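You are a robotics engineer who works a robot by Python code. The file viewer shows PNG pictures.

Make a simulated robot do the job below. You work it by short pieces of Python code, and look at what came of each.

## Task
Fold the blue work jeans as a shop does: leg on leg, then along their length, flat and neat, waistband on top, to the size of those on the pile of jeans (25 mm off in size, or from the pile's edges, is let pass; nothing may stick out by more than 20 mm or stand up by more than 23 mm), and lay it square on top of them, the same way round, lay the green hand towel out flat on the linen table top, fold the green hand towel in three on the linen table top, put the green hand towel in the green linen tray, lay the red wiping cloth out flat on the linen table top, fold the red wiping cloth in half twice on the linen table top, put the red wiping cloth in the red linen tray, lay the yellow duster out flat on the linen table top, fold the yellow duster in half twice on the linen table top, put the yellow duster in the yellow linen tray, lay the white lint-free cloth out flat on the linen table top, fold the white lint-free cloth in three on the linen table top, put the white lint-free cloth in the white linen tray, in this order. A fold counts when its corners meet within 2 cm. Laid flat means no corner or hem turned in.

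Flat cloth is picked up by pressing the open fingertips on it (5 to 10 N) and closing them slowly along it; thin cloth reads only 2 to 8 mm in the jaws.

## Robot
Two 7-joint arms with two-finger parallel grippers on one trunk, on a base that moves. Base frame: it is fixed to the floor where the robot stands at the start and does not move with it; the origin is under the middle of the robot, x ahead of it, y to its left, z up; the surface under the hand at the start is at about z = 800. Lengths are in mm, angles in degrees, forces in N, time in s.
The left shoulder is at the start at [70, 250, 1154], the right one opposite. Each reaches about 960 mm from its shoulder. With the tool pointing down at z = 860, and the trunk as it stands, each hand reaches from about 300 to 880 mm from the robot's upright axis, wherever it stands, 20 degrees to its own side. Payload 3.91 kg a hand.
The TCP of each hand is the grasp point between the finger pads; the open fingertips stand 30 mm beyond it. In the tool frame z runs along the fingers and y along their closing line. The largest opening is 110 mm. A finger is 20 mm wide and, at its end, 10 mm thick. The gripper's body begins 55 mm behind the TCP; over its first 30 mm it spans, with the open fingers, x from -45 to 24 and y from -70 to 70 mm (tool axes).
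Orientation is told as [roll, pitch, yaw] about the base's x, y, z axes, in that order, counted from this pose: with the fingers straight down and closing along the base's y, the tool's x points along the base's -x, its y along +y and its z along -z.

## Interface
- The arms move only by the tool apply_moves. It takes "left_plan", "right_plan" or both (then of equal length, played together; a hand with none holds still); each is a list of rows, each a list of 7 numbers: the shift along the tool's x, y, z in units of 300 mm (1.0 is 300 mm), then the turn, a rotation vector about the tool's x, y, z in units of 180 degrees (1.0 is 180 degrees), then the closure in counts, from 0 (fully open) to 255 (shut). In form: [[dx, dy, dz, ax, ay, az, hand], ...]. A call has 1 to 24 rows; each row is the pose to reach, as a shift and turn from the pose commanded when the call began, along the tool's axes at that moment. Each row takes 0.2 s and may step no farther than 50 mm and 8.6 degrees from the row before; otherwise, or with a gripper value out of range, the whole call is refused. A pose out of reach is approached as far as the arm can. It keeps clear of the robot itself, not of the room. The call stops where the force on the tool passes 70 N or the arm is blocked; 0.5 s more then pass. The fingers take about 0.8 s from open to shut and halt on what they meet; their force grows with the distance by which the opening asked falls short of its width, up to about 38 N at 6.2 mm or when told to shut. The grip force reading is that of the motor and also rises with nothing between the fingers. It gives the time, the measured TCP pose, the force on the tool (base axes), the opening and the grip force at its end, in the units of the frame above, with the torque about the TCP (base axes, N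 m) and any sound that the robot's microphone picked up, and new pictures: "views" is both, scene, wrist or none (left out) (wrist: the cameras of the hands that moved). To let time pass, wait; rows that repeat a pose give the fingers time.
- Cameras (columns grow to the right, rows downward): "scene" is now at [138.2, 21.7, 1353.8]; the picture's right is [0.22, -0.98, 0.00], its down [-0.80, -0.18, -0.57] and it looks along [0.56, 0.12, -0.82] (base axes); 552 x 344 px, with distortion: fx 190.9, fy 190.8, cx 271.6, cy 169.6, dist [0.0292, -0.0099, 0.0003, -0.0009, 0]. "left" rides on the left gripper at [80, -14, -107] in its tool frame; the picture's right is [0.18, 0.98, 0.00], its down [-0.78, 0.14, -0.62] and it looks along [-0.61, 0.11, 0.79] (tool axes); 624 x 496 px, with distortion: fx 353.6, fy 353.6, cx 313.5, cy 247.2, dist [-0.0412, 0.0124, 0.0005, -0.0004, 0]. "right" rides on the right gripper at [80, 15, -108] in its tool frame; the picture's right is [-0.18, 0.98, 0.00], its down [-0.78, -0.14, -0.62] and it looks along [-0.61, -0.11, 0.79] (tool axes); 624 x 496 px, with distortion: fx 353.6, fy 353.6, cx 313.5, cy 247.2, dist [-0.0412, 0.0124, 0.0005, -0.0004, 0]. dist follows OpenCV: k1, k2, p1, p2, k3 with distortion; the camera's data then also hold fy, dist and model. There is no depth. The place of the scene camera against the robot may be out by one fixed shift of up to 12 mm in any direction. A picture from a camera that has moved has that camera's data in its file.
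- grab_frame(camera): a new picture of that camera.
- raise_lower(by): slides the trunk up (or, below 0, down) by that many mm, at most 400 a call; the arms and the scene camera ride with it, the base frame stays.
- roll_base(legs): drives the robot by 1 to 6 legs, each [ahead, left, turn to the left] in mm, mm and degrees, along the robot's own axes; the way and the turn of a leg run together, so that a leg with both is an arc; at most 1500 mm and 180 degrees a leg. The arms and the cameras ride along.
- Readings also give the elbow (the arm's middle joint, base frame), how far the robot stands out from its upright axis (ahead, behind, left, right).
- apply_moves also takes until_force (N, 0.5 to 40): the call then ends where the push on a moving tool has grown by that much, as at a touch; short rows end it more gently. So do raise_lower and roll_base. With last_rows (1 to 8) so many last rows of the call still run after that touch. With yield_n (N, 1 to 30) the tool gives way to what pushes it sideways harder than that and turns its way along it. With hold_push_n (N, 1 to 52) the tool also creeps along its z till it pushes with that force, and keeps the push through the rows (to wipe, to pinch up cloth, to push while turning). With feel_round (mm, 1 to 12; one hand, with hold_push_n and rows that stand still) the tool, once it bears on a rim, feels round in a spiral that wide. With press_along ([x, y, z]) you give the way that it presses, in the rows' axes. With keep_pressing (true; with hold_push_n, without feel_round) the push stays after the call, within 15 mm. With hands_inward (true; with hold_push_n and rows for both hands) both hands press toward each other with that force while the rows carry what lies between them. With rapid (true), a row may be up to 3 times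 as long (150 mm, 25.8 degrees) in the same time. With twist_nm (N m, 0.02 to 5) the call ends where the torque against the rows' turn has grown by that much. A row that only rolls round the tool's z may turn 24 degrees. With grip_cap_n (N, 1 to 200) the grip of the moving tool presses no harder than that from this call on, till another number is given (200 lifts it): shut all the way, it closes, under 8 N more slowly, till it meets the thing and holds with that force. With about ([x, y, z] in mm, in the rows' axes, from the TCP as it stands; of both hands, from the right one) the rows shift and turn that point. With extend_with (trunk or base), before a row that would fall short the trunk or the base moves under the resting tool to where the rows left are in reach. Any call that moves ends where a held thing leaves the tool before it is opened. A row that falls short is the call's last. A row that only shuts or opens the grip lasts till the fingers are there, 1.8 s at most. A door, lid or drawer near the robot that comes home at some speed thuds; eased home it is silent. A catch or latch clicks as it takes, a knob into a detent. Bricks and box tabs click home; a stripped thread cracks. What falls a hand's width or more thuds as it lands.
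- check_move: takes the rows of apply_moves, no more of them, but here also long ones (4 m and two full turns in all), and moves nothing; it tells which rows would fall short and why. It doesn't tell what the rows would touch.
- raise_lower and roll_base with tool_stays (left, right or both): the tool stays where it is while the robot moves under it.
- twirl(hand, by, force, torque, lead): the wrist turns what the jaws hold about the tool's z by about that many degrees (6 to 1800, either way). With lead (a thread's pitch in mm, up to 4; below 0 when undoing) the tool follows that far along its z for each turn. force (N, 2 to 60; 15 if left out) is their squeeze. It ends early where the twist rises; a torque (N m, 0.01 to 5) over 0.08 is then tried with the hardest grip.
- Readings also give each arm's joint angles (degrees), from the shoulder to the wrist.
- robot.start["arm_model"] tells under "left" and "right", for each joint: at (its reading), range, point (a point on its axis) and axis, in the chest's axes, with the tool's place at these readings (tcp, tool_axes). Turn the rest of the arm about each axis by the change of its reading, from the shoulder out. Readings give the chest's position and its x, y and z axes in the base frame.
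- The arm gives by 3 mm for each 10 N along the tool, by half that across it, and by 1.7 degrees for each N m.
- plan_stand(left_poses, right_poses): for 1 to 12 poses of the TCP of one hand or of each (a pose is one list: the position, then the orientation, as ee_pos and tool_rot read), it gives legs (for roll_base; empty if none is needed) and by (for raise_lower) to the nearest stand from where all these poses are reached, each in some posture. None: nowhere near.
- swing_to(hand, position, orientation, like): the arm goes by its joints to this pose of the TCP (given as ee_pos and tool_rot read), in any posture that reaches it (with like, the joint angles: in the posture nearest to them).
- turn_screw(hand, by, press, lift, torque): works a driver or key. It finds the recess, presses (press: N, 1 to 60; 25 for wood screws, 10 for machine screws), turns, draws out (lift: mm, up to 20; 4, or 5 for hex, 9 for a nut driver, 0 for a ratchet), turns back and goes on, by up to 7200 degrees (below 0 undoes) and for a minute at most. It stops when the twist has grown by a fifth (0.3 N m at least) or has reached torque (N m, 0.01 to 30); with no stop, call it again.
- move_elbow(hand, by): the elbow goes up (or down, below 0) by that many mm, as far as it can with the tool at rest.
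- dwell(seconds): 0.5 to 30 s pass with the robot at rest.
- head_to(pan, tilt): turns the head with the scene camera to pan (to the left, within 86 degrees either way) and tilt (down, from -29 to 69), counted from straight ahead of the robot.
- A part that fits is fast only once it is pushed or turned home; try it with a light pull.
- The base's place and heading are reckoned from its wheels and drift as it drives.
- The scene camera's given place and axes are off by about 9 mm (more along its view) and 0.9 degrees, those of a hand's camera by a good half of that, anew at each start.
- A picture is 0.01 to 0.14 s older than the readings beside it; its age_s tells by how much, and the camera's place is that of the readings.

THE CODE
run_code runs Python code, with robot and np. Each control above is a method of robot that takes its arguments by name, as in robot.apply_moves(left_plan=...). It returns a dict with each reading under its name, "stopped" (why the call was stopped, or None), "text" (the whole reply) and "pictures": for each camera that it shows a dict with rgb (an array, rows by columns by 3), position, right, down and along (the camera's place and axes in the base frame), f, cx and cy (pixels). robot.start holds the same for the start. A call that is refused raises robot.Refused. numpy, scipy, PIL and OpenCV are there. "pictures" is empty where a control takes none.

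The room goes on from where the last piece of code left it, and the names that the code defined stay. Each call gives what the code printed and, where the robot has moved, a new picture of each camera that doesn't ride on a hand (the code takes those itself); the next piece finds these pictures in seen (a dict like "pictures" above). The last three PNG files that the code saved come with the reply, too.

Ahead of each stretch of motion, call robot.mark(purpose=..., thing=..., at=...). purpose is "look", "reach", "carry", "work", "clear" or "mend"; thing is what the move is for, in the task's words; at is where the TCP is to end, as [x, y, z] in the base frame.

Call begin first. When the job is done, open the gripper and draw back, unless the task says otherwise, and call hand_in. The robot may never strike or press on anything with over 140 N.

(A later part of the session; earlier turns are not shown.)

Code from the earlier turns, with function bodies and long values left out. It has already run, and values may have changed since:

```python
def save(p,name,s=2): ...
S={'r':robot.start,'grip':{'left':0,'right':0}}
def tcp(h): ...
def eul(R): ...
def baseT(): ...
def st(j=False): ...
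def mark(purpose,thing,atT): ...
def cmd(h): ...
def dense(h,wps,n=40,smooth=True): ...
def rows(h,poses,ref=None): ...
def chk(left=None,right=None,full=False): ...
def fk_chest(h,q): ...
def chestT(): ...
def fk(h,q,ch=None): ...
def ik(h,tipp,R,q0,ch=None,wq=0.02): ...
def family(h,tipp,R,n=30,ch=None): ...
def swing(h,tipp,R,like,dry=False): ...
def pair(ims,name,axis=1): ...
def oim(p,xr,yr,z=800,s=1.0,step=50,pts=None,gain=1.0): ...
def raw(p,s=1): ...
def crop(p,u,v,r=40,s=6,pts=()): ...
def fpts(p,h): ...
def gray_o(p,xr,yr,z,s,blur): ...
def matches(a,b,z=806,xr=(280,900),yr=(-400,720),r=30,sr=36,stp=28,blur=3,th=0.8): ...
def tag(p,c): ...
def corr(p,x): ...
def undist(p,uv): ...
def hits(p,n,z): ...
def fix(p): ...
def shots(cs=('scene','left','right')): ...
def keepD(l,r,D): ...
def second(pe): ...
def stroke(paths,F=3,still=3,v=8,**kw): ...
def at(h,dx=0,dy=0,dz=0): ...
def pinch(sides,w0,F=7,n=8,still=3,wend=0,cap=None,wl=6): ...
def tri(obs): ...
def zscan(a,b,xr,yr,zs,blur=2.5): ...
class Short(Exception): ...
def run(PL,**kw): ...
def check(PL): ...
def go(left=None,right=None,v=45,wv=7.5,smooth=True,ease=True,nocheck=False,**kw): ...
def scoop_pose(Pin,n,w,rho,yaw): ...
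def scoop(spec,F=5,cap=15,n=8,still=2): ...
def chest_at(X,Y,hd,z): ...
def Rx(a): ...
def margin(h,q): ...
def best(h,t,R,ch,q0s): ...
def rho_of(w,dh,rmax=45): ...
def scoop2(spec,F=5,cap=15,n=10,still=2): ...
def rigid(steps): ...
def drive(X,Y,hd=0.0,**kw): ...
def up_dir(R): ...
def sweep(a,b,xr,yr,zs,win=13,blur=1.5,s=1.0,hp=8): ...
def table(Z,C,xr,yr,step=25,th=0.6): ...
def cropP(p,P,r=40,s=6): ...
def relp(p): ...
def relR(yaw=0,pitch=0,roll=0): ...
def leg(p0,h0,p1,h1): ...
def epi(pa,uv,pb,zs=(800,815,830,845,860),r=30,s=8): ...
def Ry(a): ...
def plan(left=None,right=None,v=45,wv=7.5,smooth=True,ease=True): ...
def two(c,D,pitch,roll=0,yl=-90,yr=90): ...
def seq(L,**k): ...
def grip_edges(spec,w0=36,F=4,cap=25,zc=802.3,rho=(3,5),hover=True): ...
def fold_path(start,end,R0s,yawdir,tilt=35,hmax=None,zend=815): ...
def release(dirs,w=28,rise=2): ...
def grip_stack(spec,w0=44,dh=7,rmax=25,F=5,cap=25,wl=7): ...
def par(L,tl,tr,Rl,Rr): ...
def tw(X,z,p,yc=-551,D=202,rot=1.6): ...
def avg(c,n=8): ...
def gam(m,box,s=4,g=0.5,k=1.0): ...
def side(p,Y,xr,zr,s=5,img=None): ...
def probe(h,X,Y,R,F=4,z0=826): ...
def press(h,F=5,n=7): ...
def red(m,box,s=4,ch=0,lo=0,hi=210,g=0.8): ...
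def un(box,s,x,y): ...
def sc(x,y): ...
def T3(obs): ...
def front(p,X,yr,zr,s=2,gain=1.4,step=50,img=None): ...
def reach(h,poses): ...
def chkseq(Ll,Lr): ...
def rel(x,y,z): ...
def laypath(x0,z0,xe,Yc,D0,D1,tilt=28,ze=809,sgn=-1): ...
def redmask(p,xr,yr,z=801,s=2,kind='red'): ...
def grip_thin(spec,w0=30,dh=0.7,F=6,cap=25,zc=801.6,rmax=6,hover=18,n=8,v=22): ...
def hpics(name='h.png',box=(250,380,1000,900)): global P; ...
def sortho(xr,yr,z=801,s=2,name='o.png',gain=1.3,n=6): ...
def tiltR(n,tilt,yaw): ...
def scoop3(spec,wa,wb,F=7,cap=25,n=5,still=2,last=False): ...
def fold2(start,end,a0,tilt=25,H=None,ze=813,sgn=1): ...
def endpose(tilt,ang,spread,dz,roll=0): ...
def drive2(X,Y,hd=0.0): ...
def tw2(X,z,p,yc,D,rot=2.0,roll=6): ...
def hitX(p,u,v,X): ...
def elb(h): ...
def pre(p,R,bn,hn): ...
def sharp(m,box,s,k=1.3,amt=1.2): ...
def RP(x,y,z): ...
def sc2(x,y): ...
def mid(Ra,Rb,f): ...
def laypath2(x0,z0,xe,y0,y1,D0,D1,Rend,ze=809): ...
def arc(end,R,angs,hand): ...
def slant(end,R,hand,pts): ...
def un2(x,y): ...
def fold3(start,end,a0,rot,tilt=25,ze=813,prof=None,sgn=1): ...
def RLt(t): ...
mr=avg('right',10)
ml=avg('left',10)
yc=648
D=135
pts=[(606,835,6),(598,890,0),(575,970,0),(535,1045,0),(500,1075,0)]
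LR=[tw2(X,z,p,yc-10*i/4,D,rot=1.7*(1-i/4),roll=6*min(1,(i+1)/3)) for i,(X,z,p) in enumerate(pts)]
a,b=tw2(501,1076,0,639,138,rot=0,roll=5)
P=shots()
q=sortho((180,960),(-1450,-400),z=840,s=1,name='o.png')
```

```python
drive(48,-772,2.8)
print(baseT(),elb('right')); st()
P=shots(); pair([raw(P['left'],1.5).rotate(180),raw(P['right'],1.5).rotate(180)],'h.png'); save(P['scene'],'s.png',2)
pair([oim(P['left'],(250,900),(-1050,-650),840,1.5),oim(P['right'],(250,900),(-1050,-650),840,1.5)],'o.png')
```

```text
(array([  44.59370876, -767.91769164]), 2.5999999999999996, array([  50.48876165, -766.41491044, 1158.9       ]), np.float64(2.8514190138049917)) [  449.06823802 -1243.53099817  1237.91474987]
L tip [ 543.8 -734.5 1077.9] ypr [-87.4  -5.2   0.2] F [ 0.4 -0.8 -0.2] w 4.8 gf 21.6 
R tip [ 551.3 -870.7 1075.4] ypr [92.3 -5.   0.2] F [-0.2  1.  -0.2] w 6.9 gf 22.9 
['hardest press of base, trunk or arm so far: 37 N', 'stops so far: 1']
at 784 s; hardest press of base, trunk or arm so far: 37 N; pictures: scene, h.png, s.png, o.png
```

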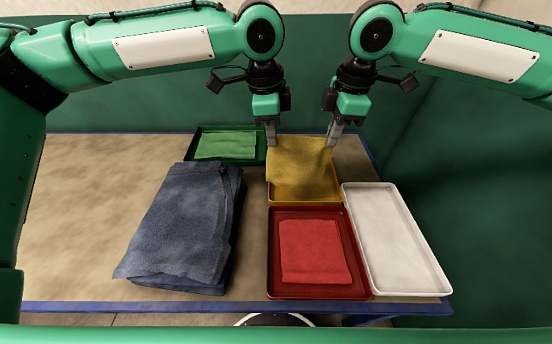

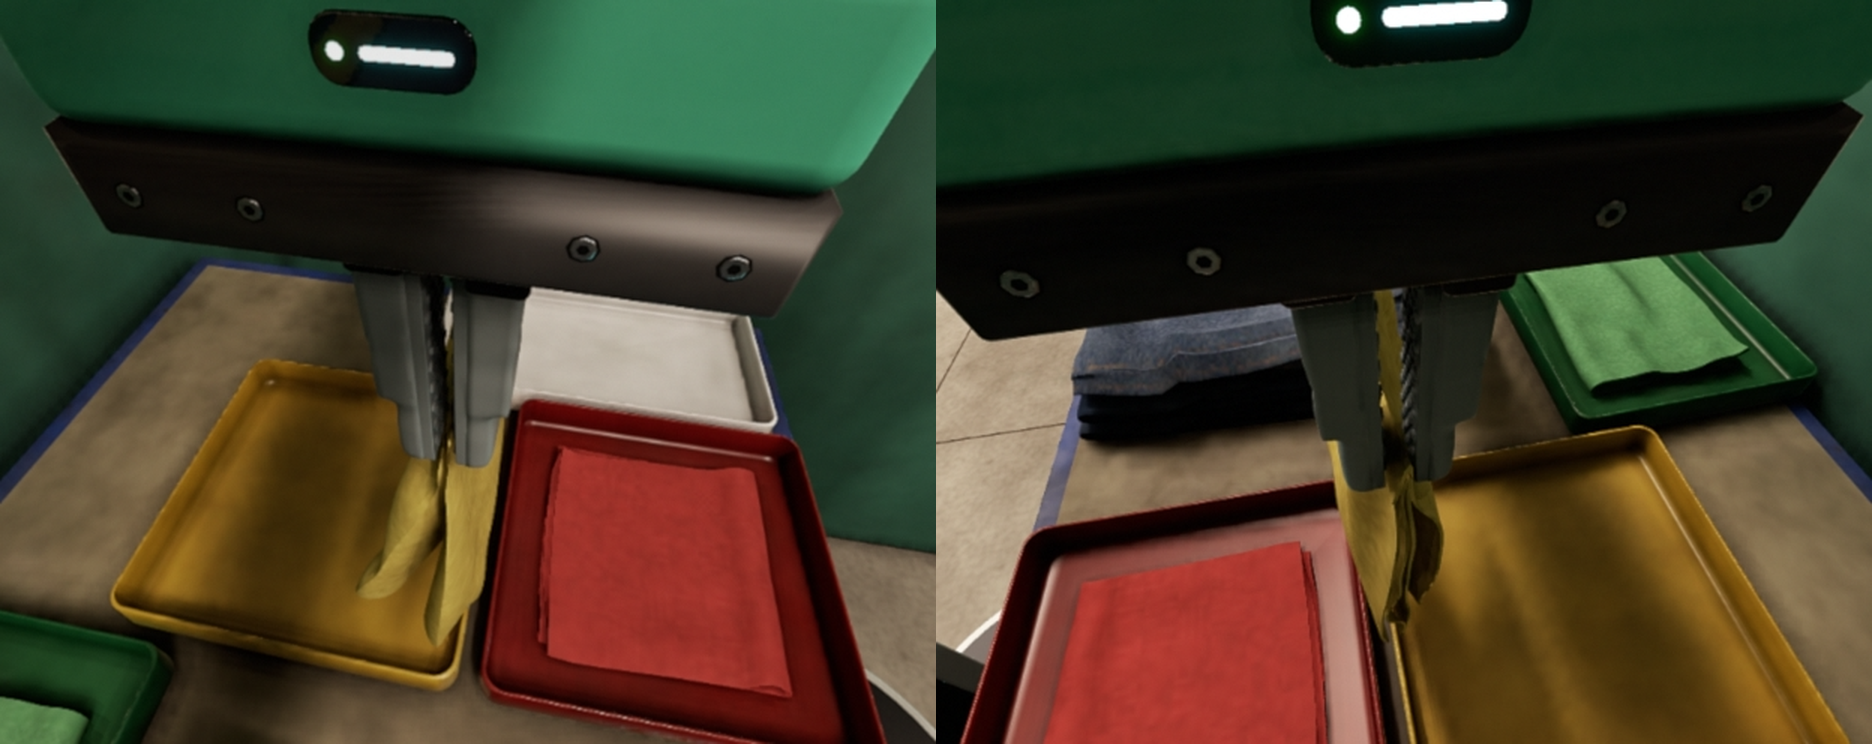

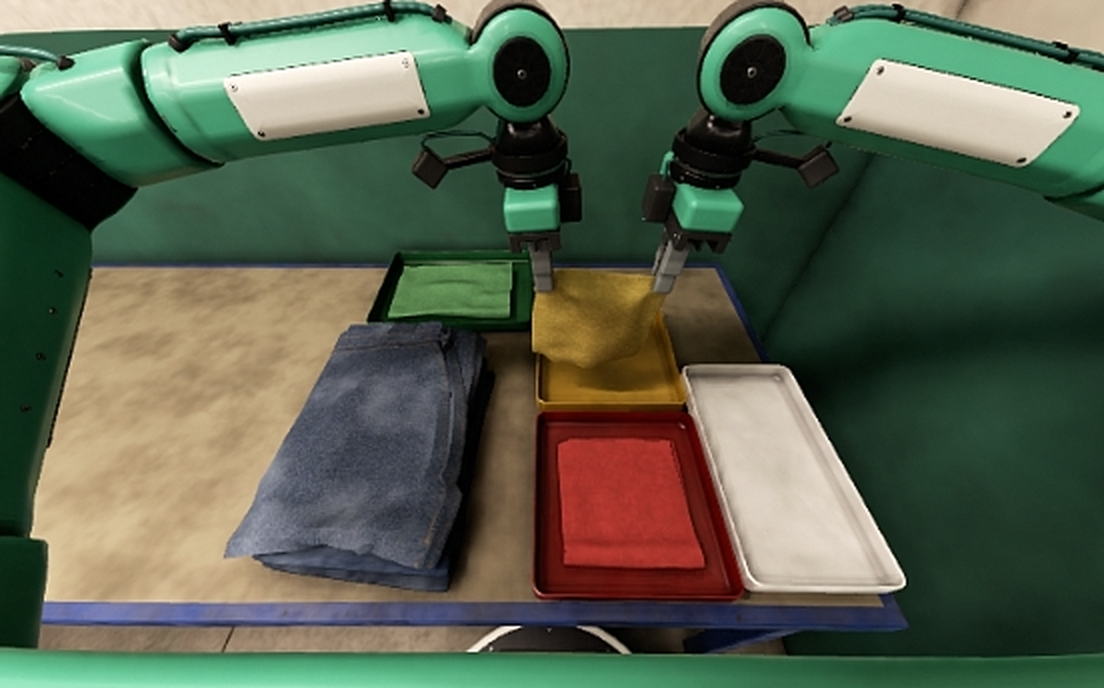

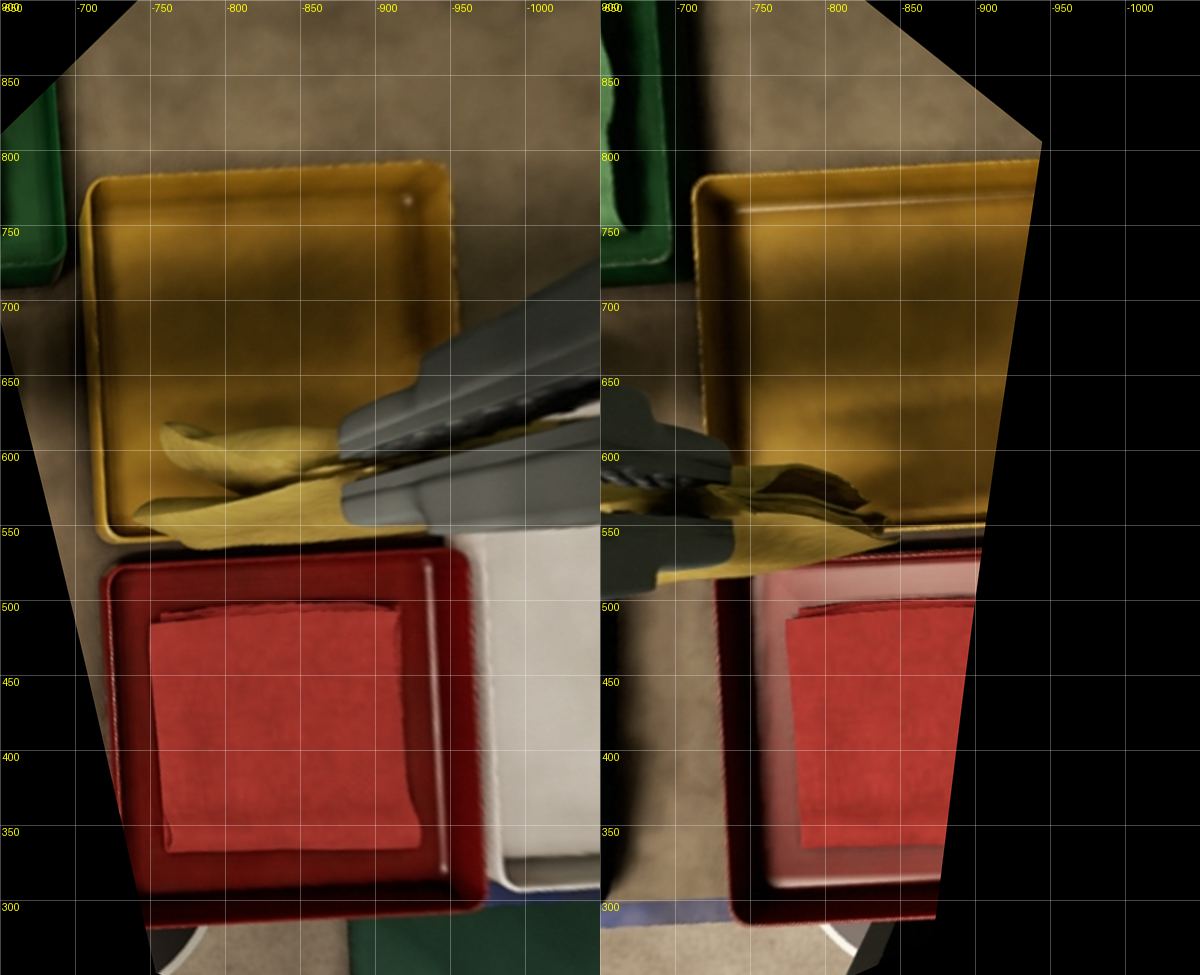

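```python
rot=2.6; t_=np.tan(np.radians(rot))
def yp(X,z,p,roll=5): return tw2(X,z,p,-832+(X-665)*t_,137,rot=rot,roll=roll)
pts=[(512,1040,0),(492,1003,2),(515,975,6),(560,955,12),(620,912,16),(672,863,20),(700,834,22),(714,820,22)]
LR=[yp(*p) for p in pts]
chk([a for a,b in LR],[b for a,b in LR])
front(P['scene'],547,(-920,-690),(900,1120),4,img=avg('scene',6)).save('f.png')
```

```text
11 rows; every row is in reach
at 786 s; hardest press of base, trunk or arm so far: 37 N; pictures: scene, f.png
```

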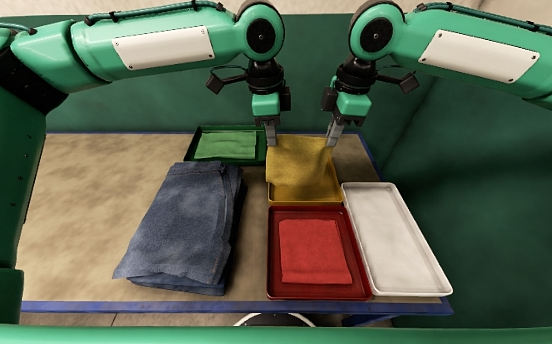

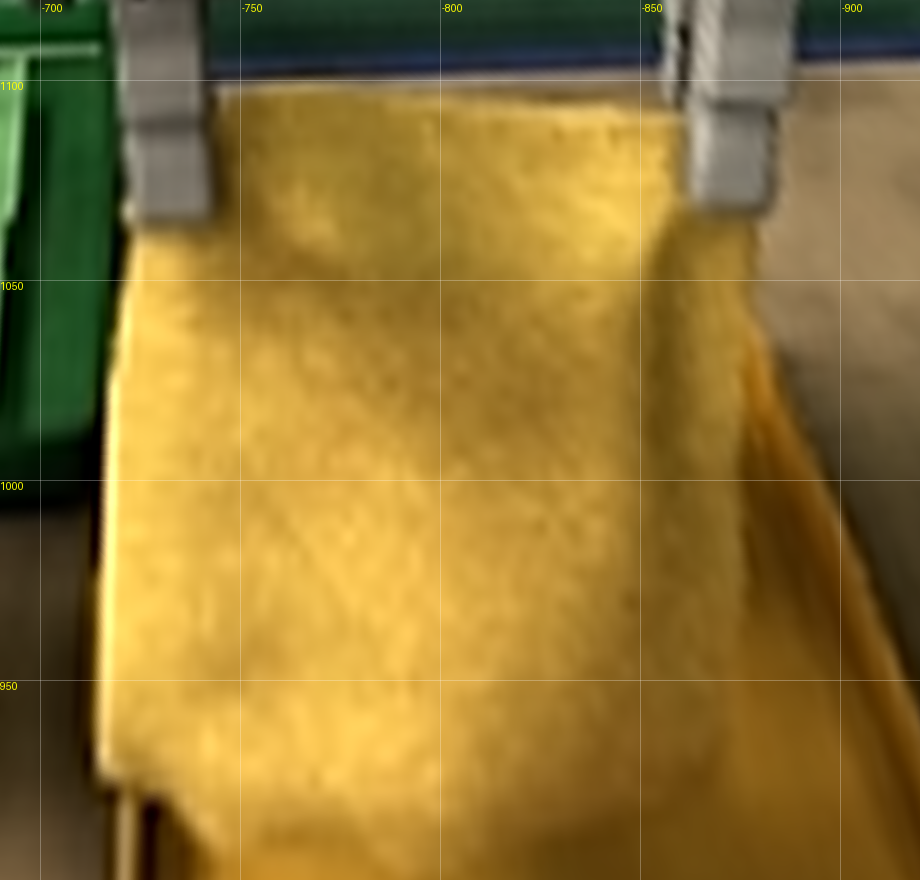

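```python
pts=[(505,1040,0),(470,1000,0),(472,968,2),(500,957,6),(560,948,12),(620,910,16),(672,863,20)]
LR=[yp(*p) for p in pts]
go([a for a,b in LR],[b for a,b in LR],v=20)
st(True); print(elb('right'))
P=shots(); pair([raw(P['left'],1.5).rotate(180),raw(P['right'],1.5).rotate(180)],'h.png'); save(P['scene'],'s.png',2)
```

```text
L tip [ 669.4 -763.3  861.3] ypr [-85.7  -4.6 -20. ] F [ 0.8 -2.3 -0.5] w 4.8 gf 21.4 [ 84   8 -94  63 106 -90 -35]
R tip [ 675.2 -900.6  862.5] ypr [90.7 -4.5 19.8] F [0.2 1.9 0.2] w 6.3 gf 32.5 [ 84  30 -94  76 104 -92 -43]
["left joints allow a turn about the tool's z of: [130.0, -230.0]", "right joints allow a turn about the tool's z of: [220.0, -130.0]", 'hardest press of base, trunk or arm so far: 37 N', 'stops so far: 1']
[  494.12010364 -1184.06672326  1122.6208726 ]
at 791 s; hardest press of base, trunk or arm so far: 37 N; pictures: scene, h.png, s.png
```

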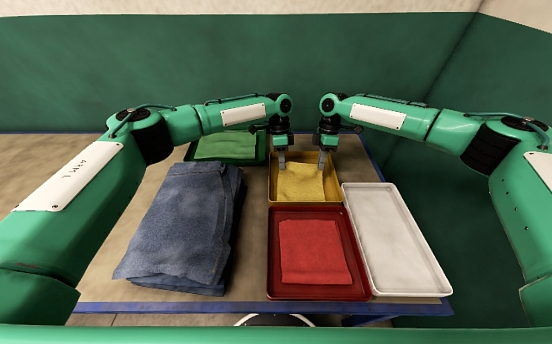

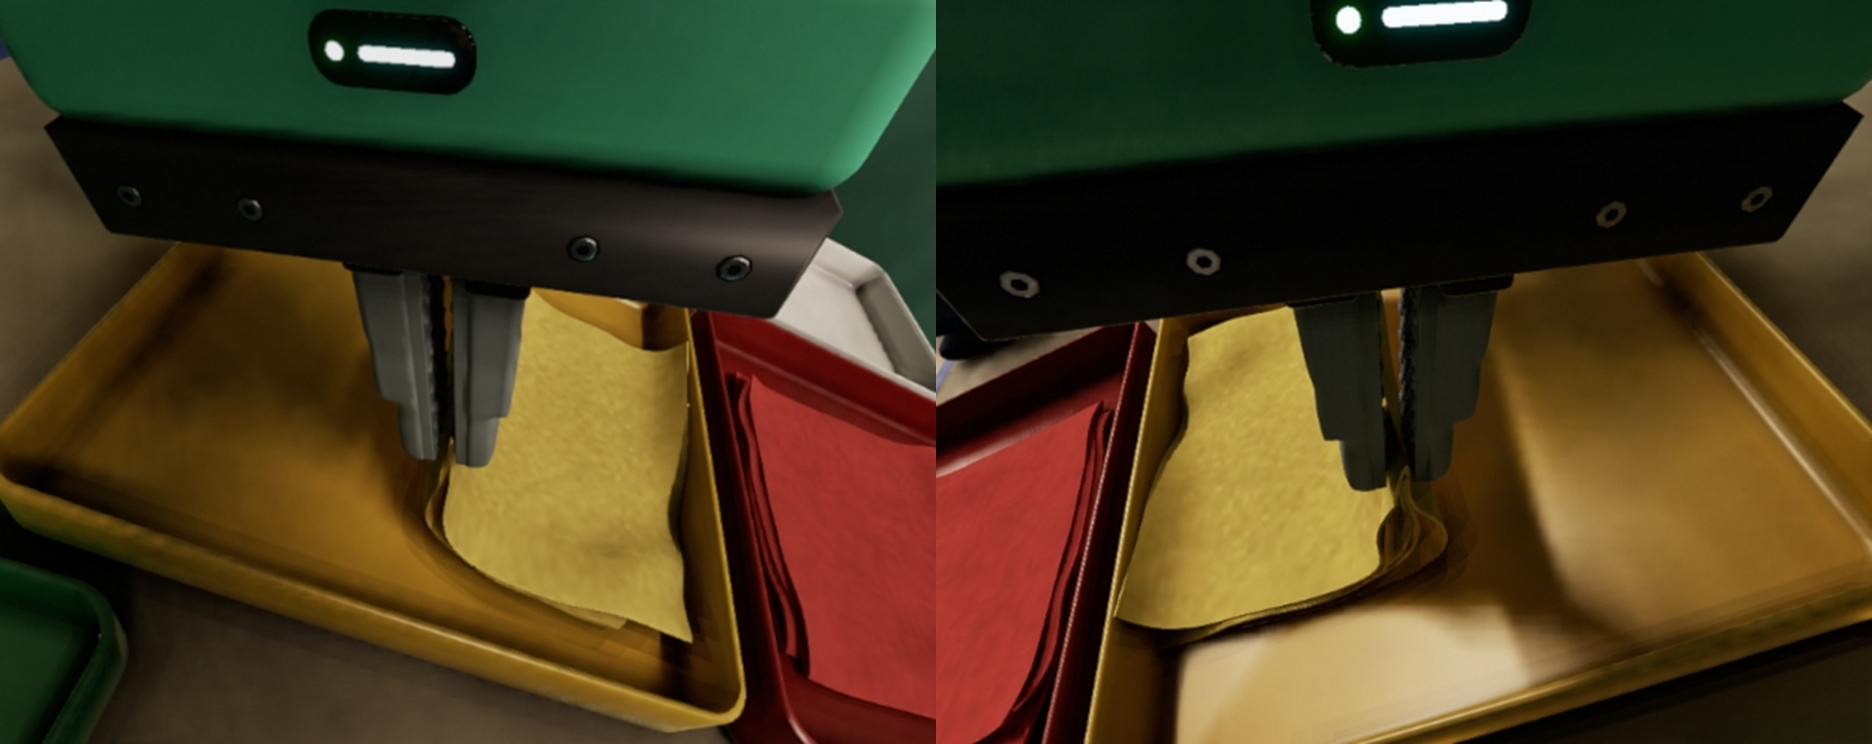

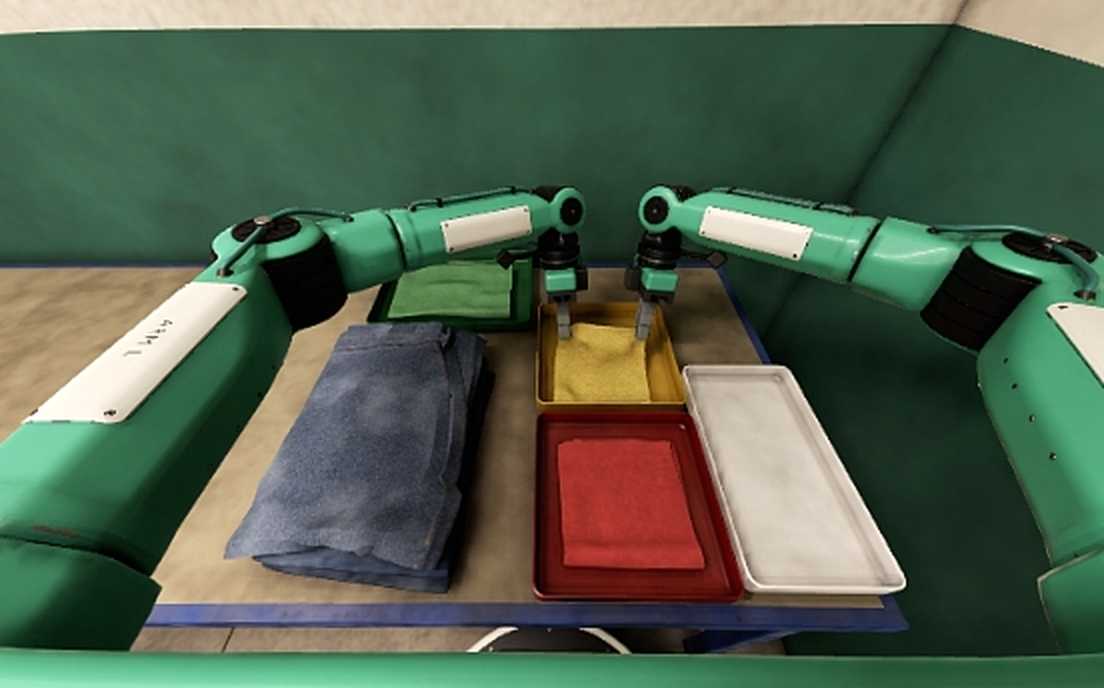

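```python
def yp(X,z,p,roll=4,D=135): return tw2(X,z,p,-832+(X-665)*t_,D,rot=rot,roll=roll)
LR=[yp(698,838,22),yp(714,823,23),yp(724,820,23)]
go([a for a,b in LR],[b for a,b in LR],v=12)
st(True)
P=shots(); pair([raw(P['left'],1.5).rotate(180),raw(P['right'],1.5).rotate(180)],'h.png')
pair([oim(P['left'],(540,790),(-850,-700),810,3.5,step=20),oim(P['right'],(540,790),(-960,-810),810,3.5,step=20)],'o.png')
```

```text
L tip [ 721.6 -760.9  820.6] ypr [-85.9  -3.7 -22.8] F [0.7 0.3 1.5] w 5.0 gf 21.6 [ 81  -3 -96  36 106 -94 -50]
R tip [ 727.6 -894.9  821.5] ypr [91.2 -3.9 23.3] F [0.5 0.  0.9] w 6.5 gf 24.7 [ 82  20 -96  55 106 -95 -55]
["left joints allow a turn about the tool's z of: [120.0, -230.0]", "right joints allow a turn about the tool's z of: [230.0, -110.0]", 'hardest press of base, trunk or arm so far: 37 N', 'stops so far: 1']
at 793 s; hardest press of base, trunk or arm so far: 37 N; pictures: scene, h.png, o.png
```

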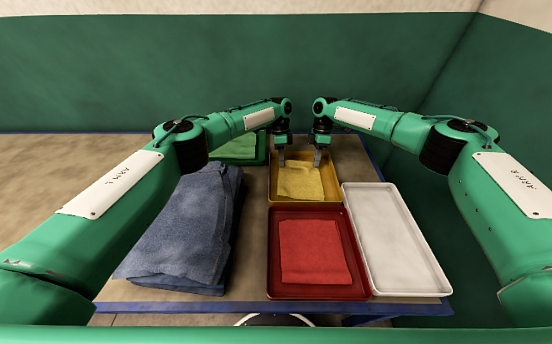

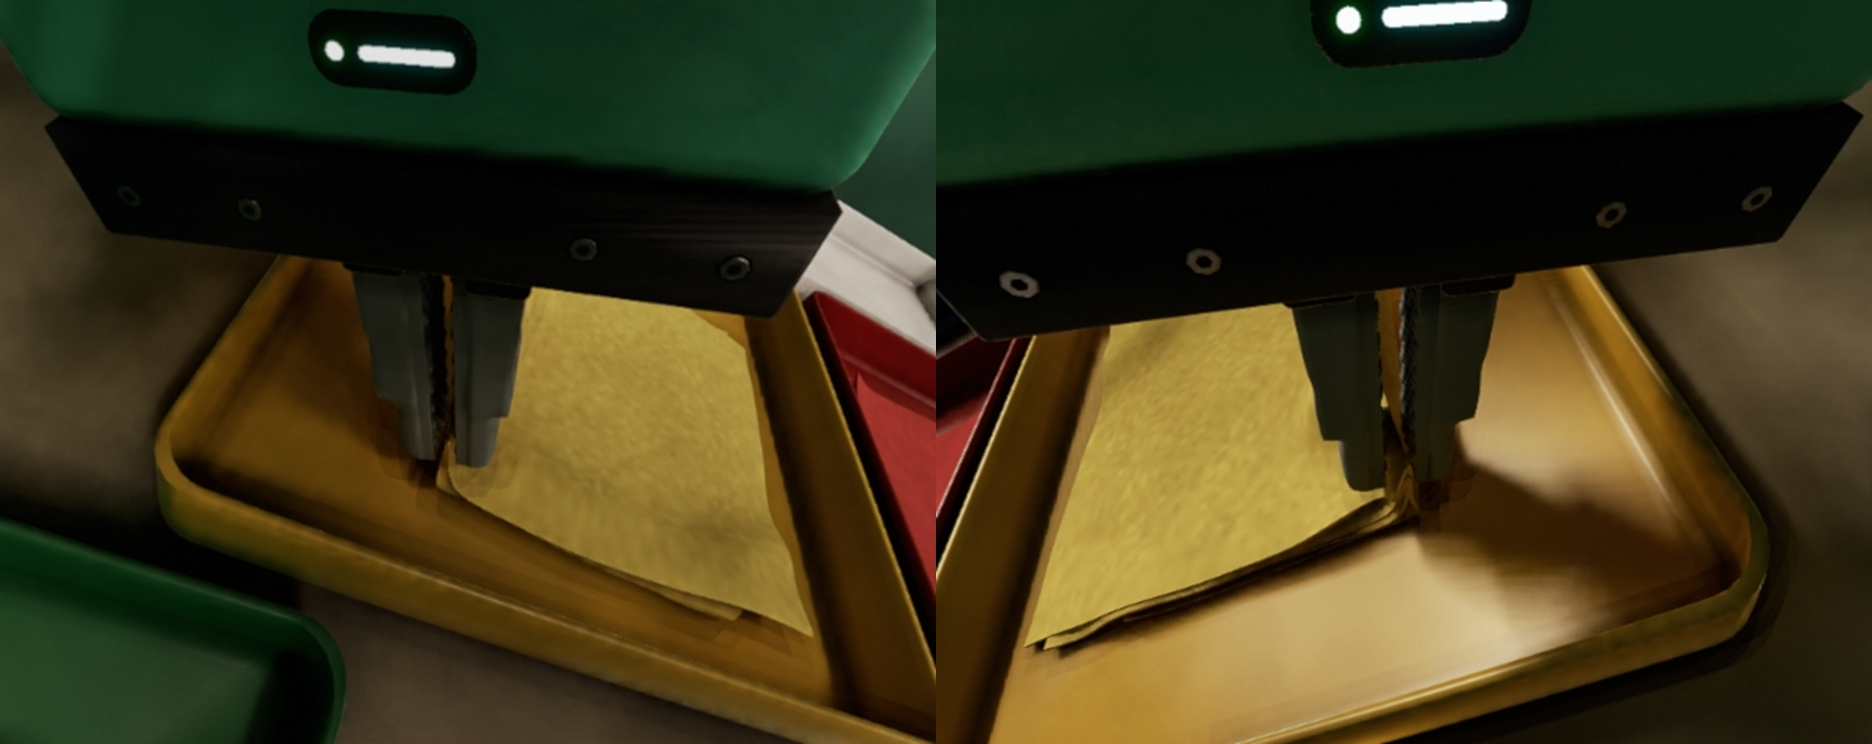

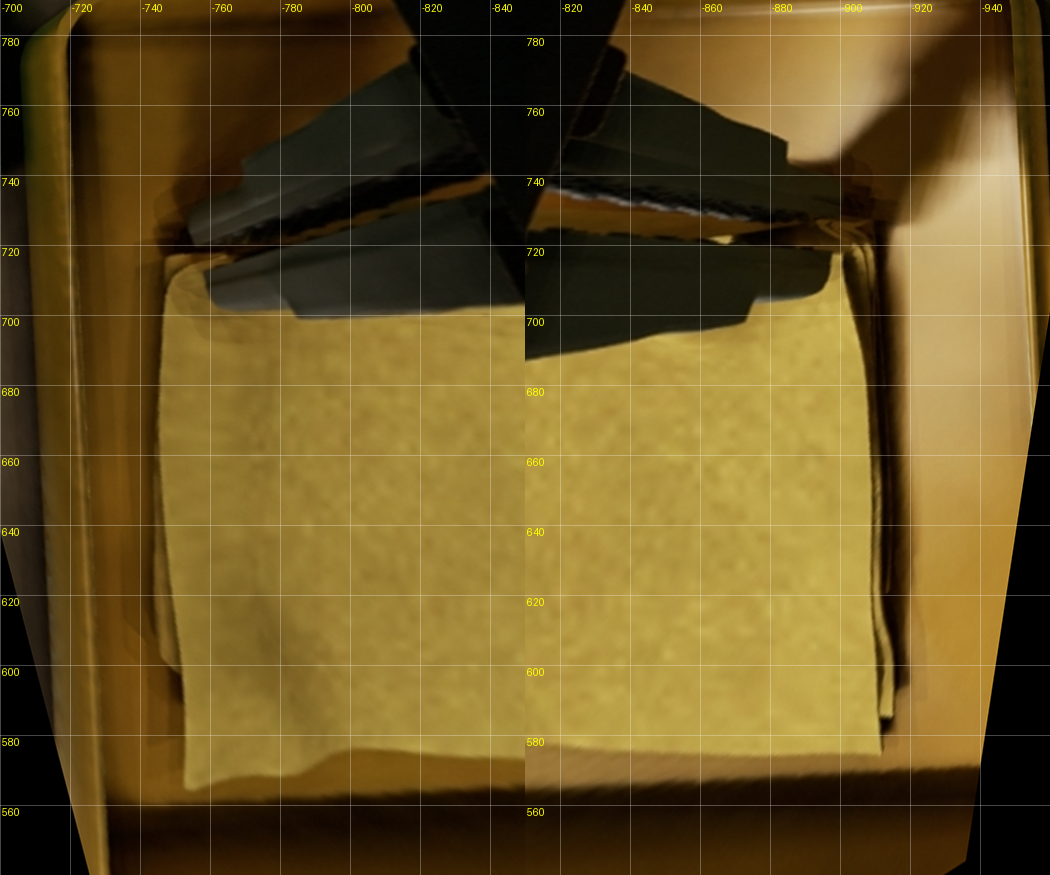

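```python
mr=avg('right',10); ml=avg('left',10)
gam(ml,(400,330,570,460),6,0.6,1.7).save('z1.png'); gam(mr,(40,350,210,460),6,0.6,1.6).save('z2.png'); print(np.round(P['left']['position']),np.round(P['right']['position']))
```

```text
[ 749. -665.  951.] [ 771. -977.  941.]
at 793 s; hardest press of base, trunk or arm so far: 37 N; pictures: z1.png, z2.png
```

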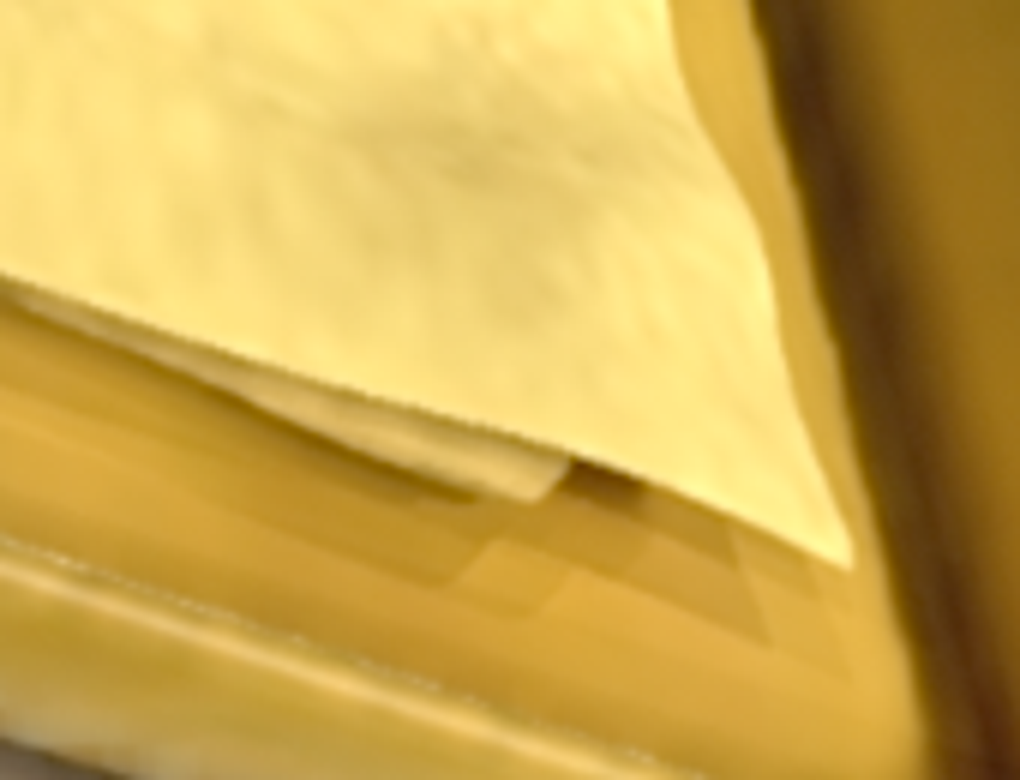

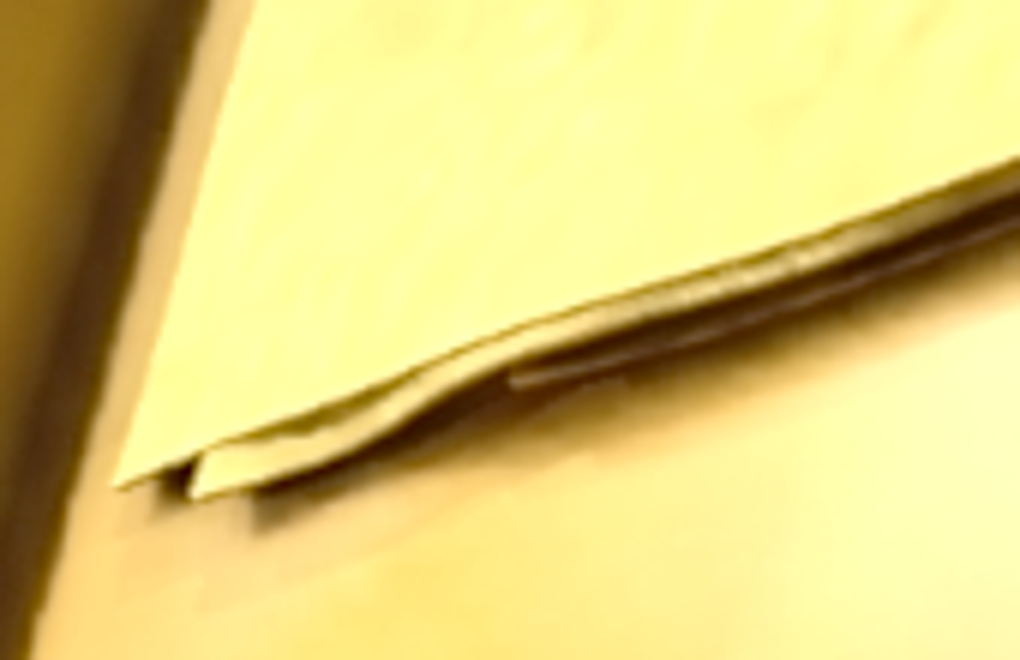

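```python
mark('mend','yellow duster',[724,-895,850])
LR=[yp(706,848,18),yp(660,925,10),yp(590,988,4),yp(520,1002,0),yp(480,990,0)]
go([a for a,b in LR],[b for a,b in LR],v=26)
st()
P=shots(); pair([raw(P['left'],1.5).rotate(180),raw(P['right'],1.5).rotate(180)],'h.png')
mr=avg('right',8); ml=avg('left',8)
pair([gam(ml,(210,280,380,460),5,0.6,1.5),gam(mr,(240,280,410,460),5,0.6,1.5)],'z1.png')
```

```text
L tip [ 476.4 -774.1  991.9] ypr [-87.1  -4.2  -0.4] F [ 0.5 -2.2 -1. ] w 4.9 gf 20.7 
R tip [ 482.4 -909.8  989.9] ypr [92.4 -4.1  0.4] F [1.  1.2 0.4] w 6.4 gf 24.4 
["left joints allow a turn about the tool's z of: [170.0, -210.0]", "right joints allow a turn about the tool's z of: [180.0, -160.0]", 'hardest press of base, trunk or arm so far: 37 N', 'stops so far: 1']
at 797 s; hardest press of base, trunk or arm so far: 37 N; pictures: scene, h.png, z1.png
```

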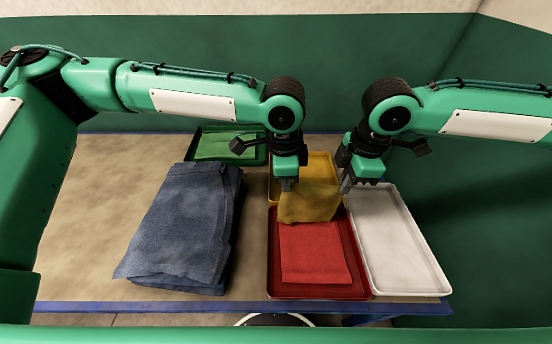

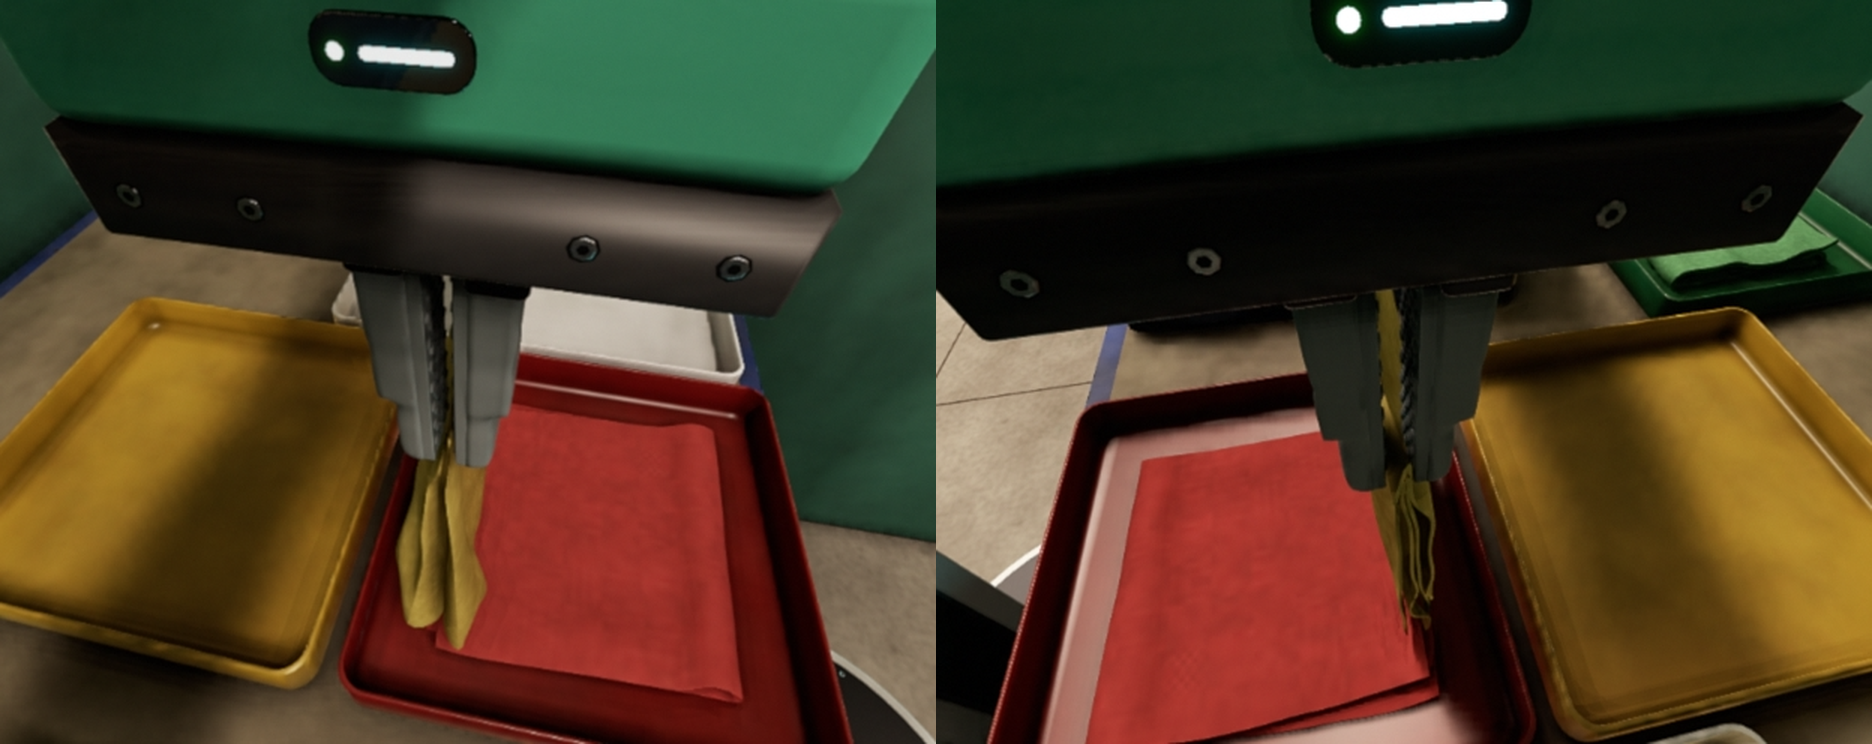

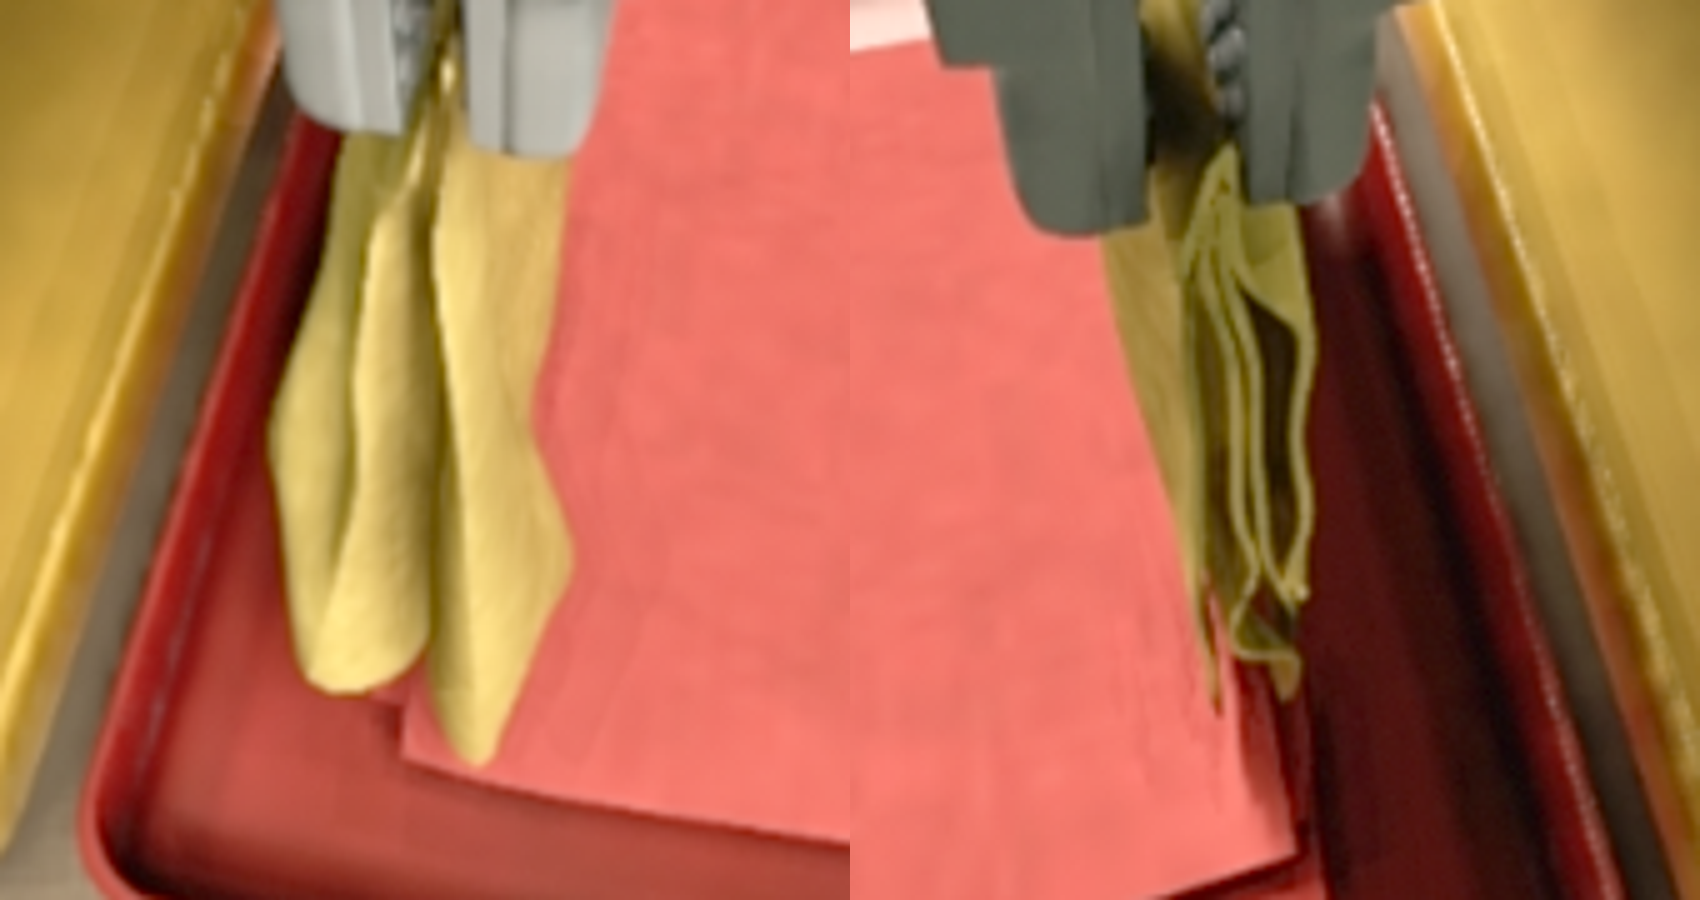

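```python
pair([side(P['left'],-757,(430,550),(825,1000),5,ml),side(P['right'],-922,(430,550),(825,1000),5,mr)],'z1.png'); print(np.round(P['left']['position']),np.round(P['right']['position']))
front(P['scene'],480,(-950,-730),(800,1020),4,img=avg('scene',6)).save('f.png')
```

```text
[ 453. -678. 1125.] [ 476. -992. 1116.]
at 797 s; hardest press of base, trunk or arm so far: 37 N; pictures: z1.png, f.png
```

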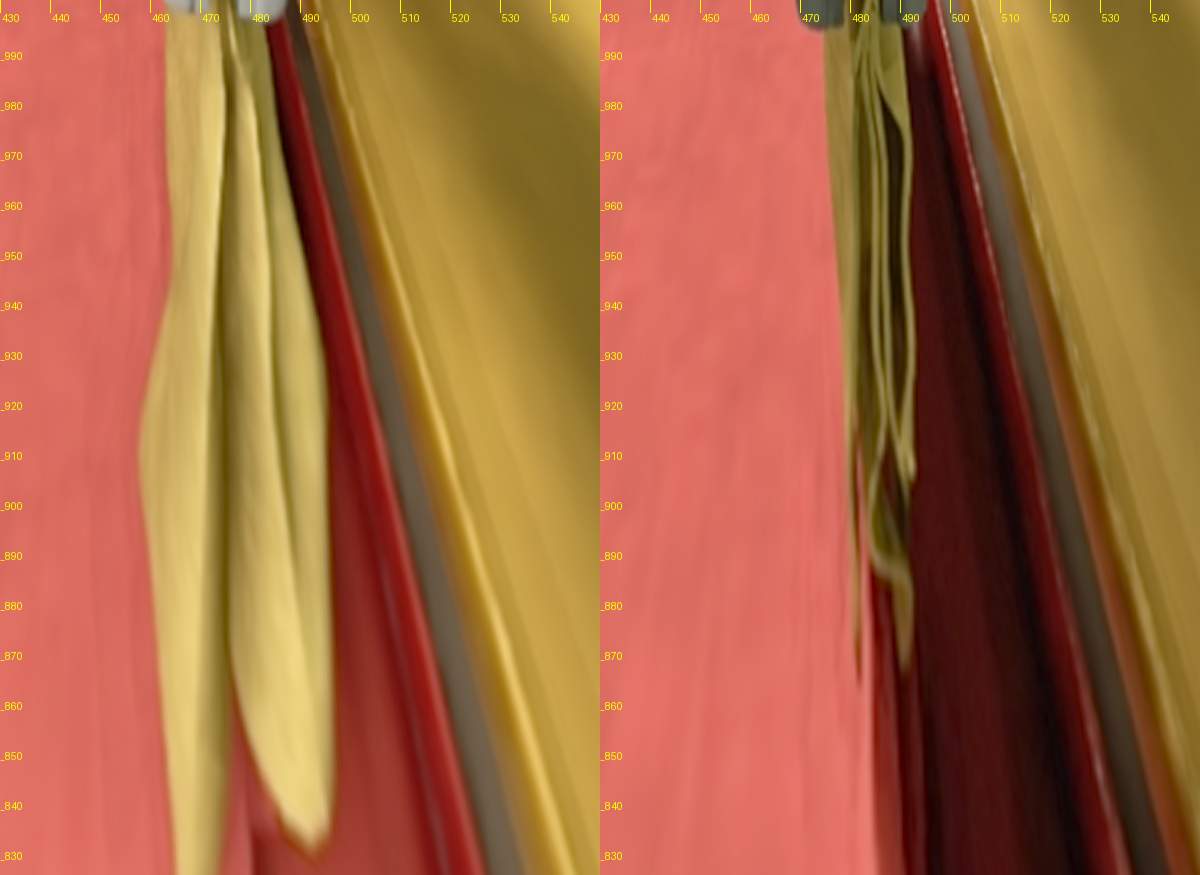

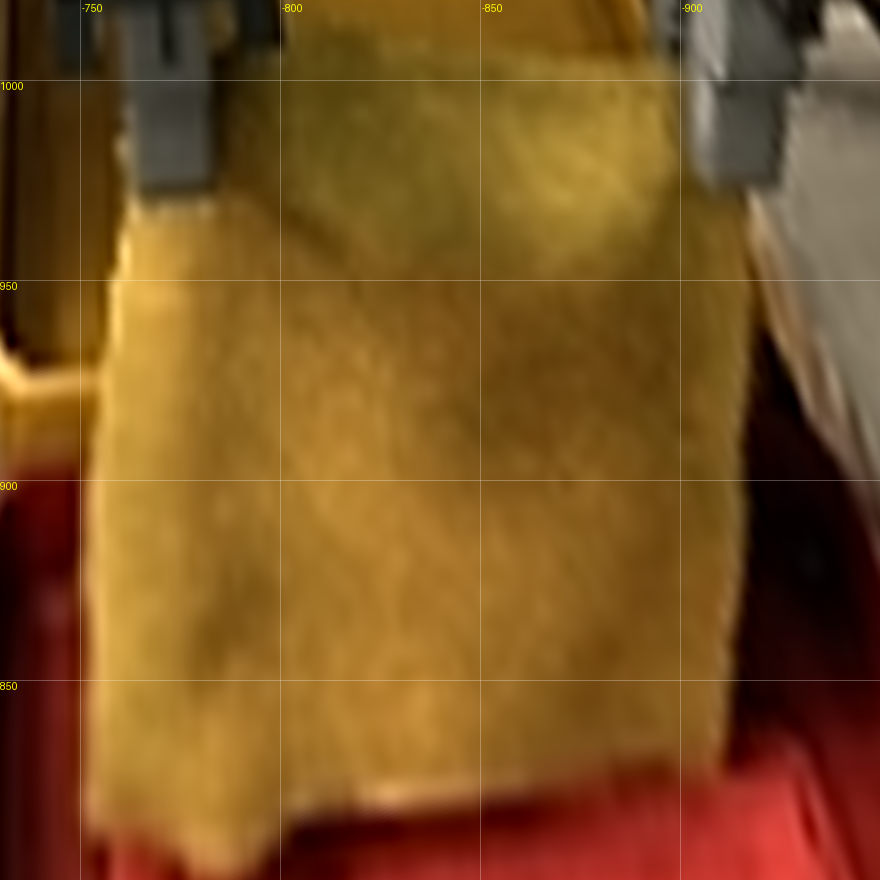

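```python
LR=[yp(478,988,30,D=134)]
go([a for a,b in LR],[b for a,b in LR],v=20)
P=shots(); mr=avg('right',8); ml=avg('left',8)
pair([raw(P['left'],1.5).rotate(180),raw(P['right'],1.5).rotate(180)],'h.png'); print(np.round(P['left']['position']),np.round(P['right']['position']))
pair([front(P['left'],478,(-950,-730),(820,1010),4,img=ml,step=20),front(P['right'],478,(-950,-730),(820,1010),4,img=mr,step=20)],'f.png')
```

```text
[ 520. -676. 1113.] [ 538. -986. 1102.]
at 801 s; hardest press of base, trunk or arm so far: 37 N; pictures: scene, h.png, f.png
```

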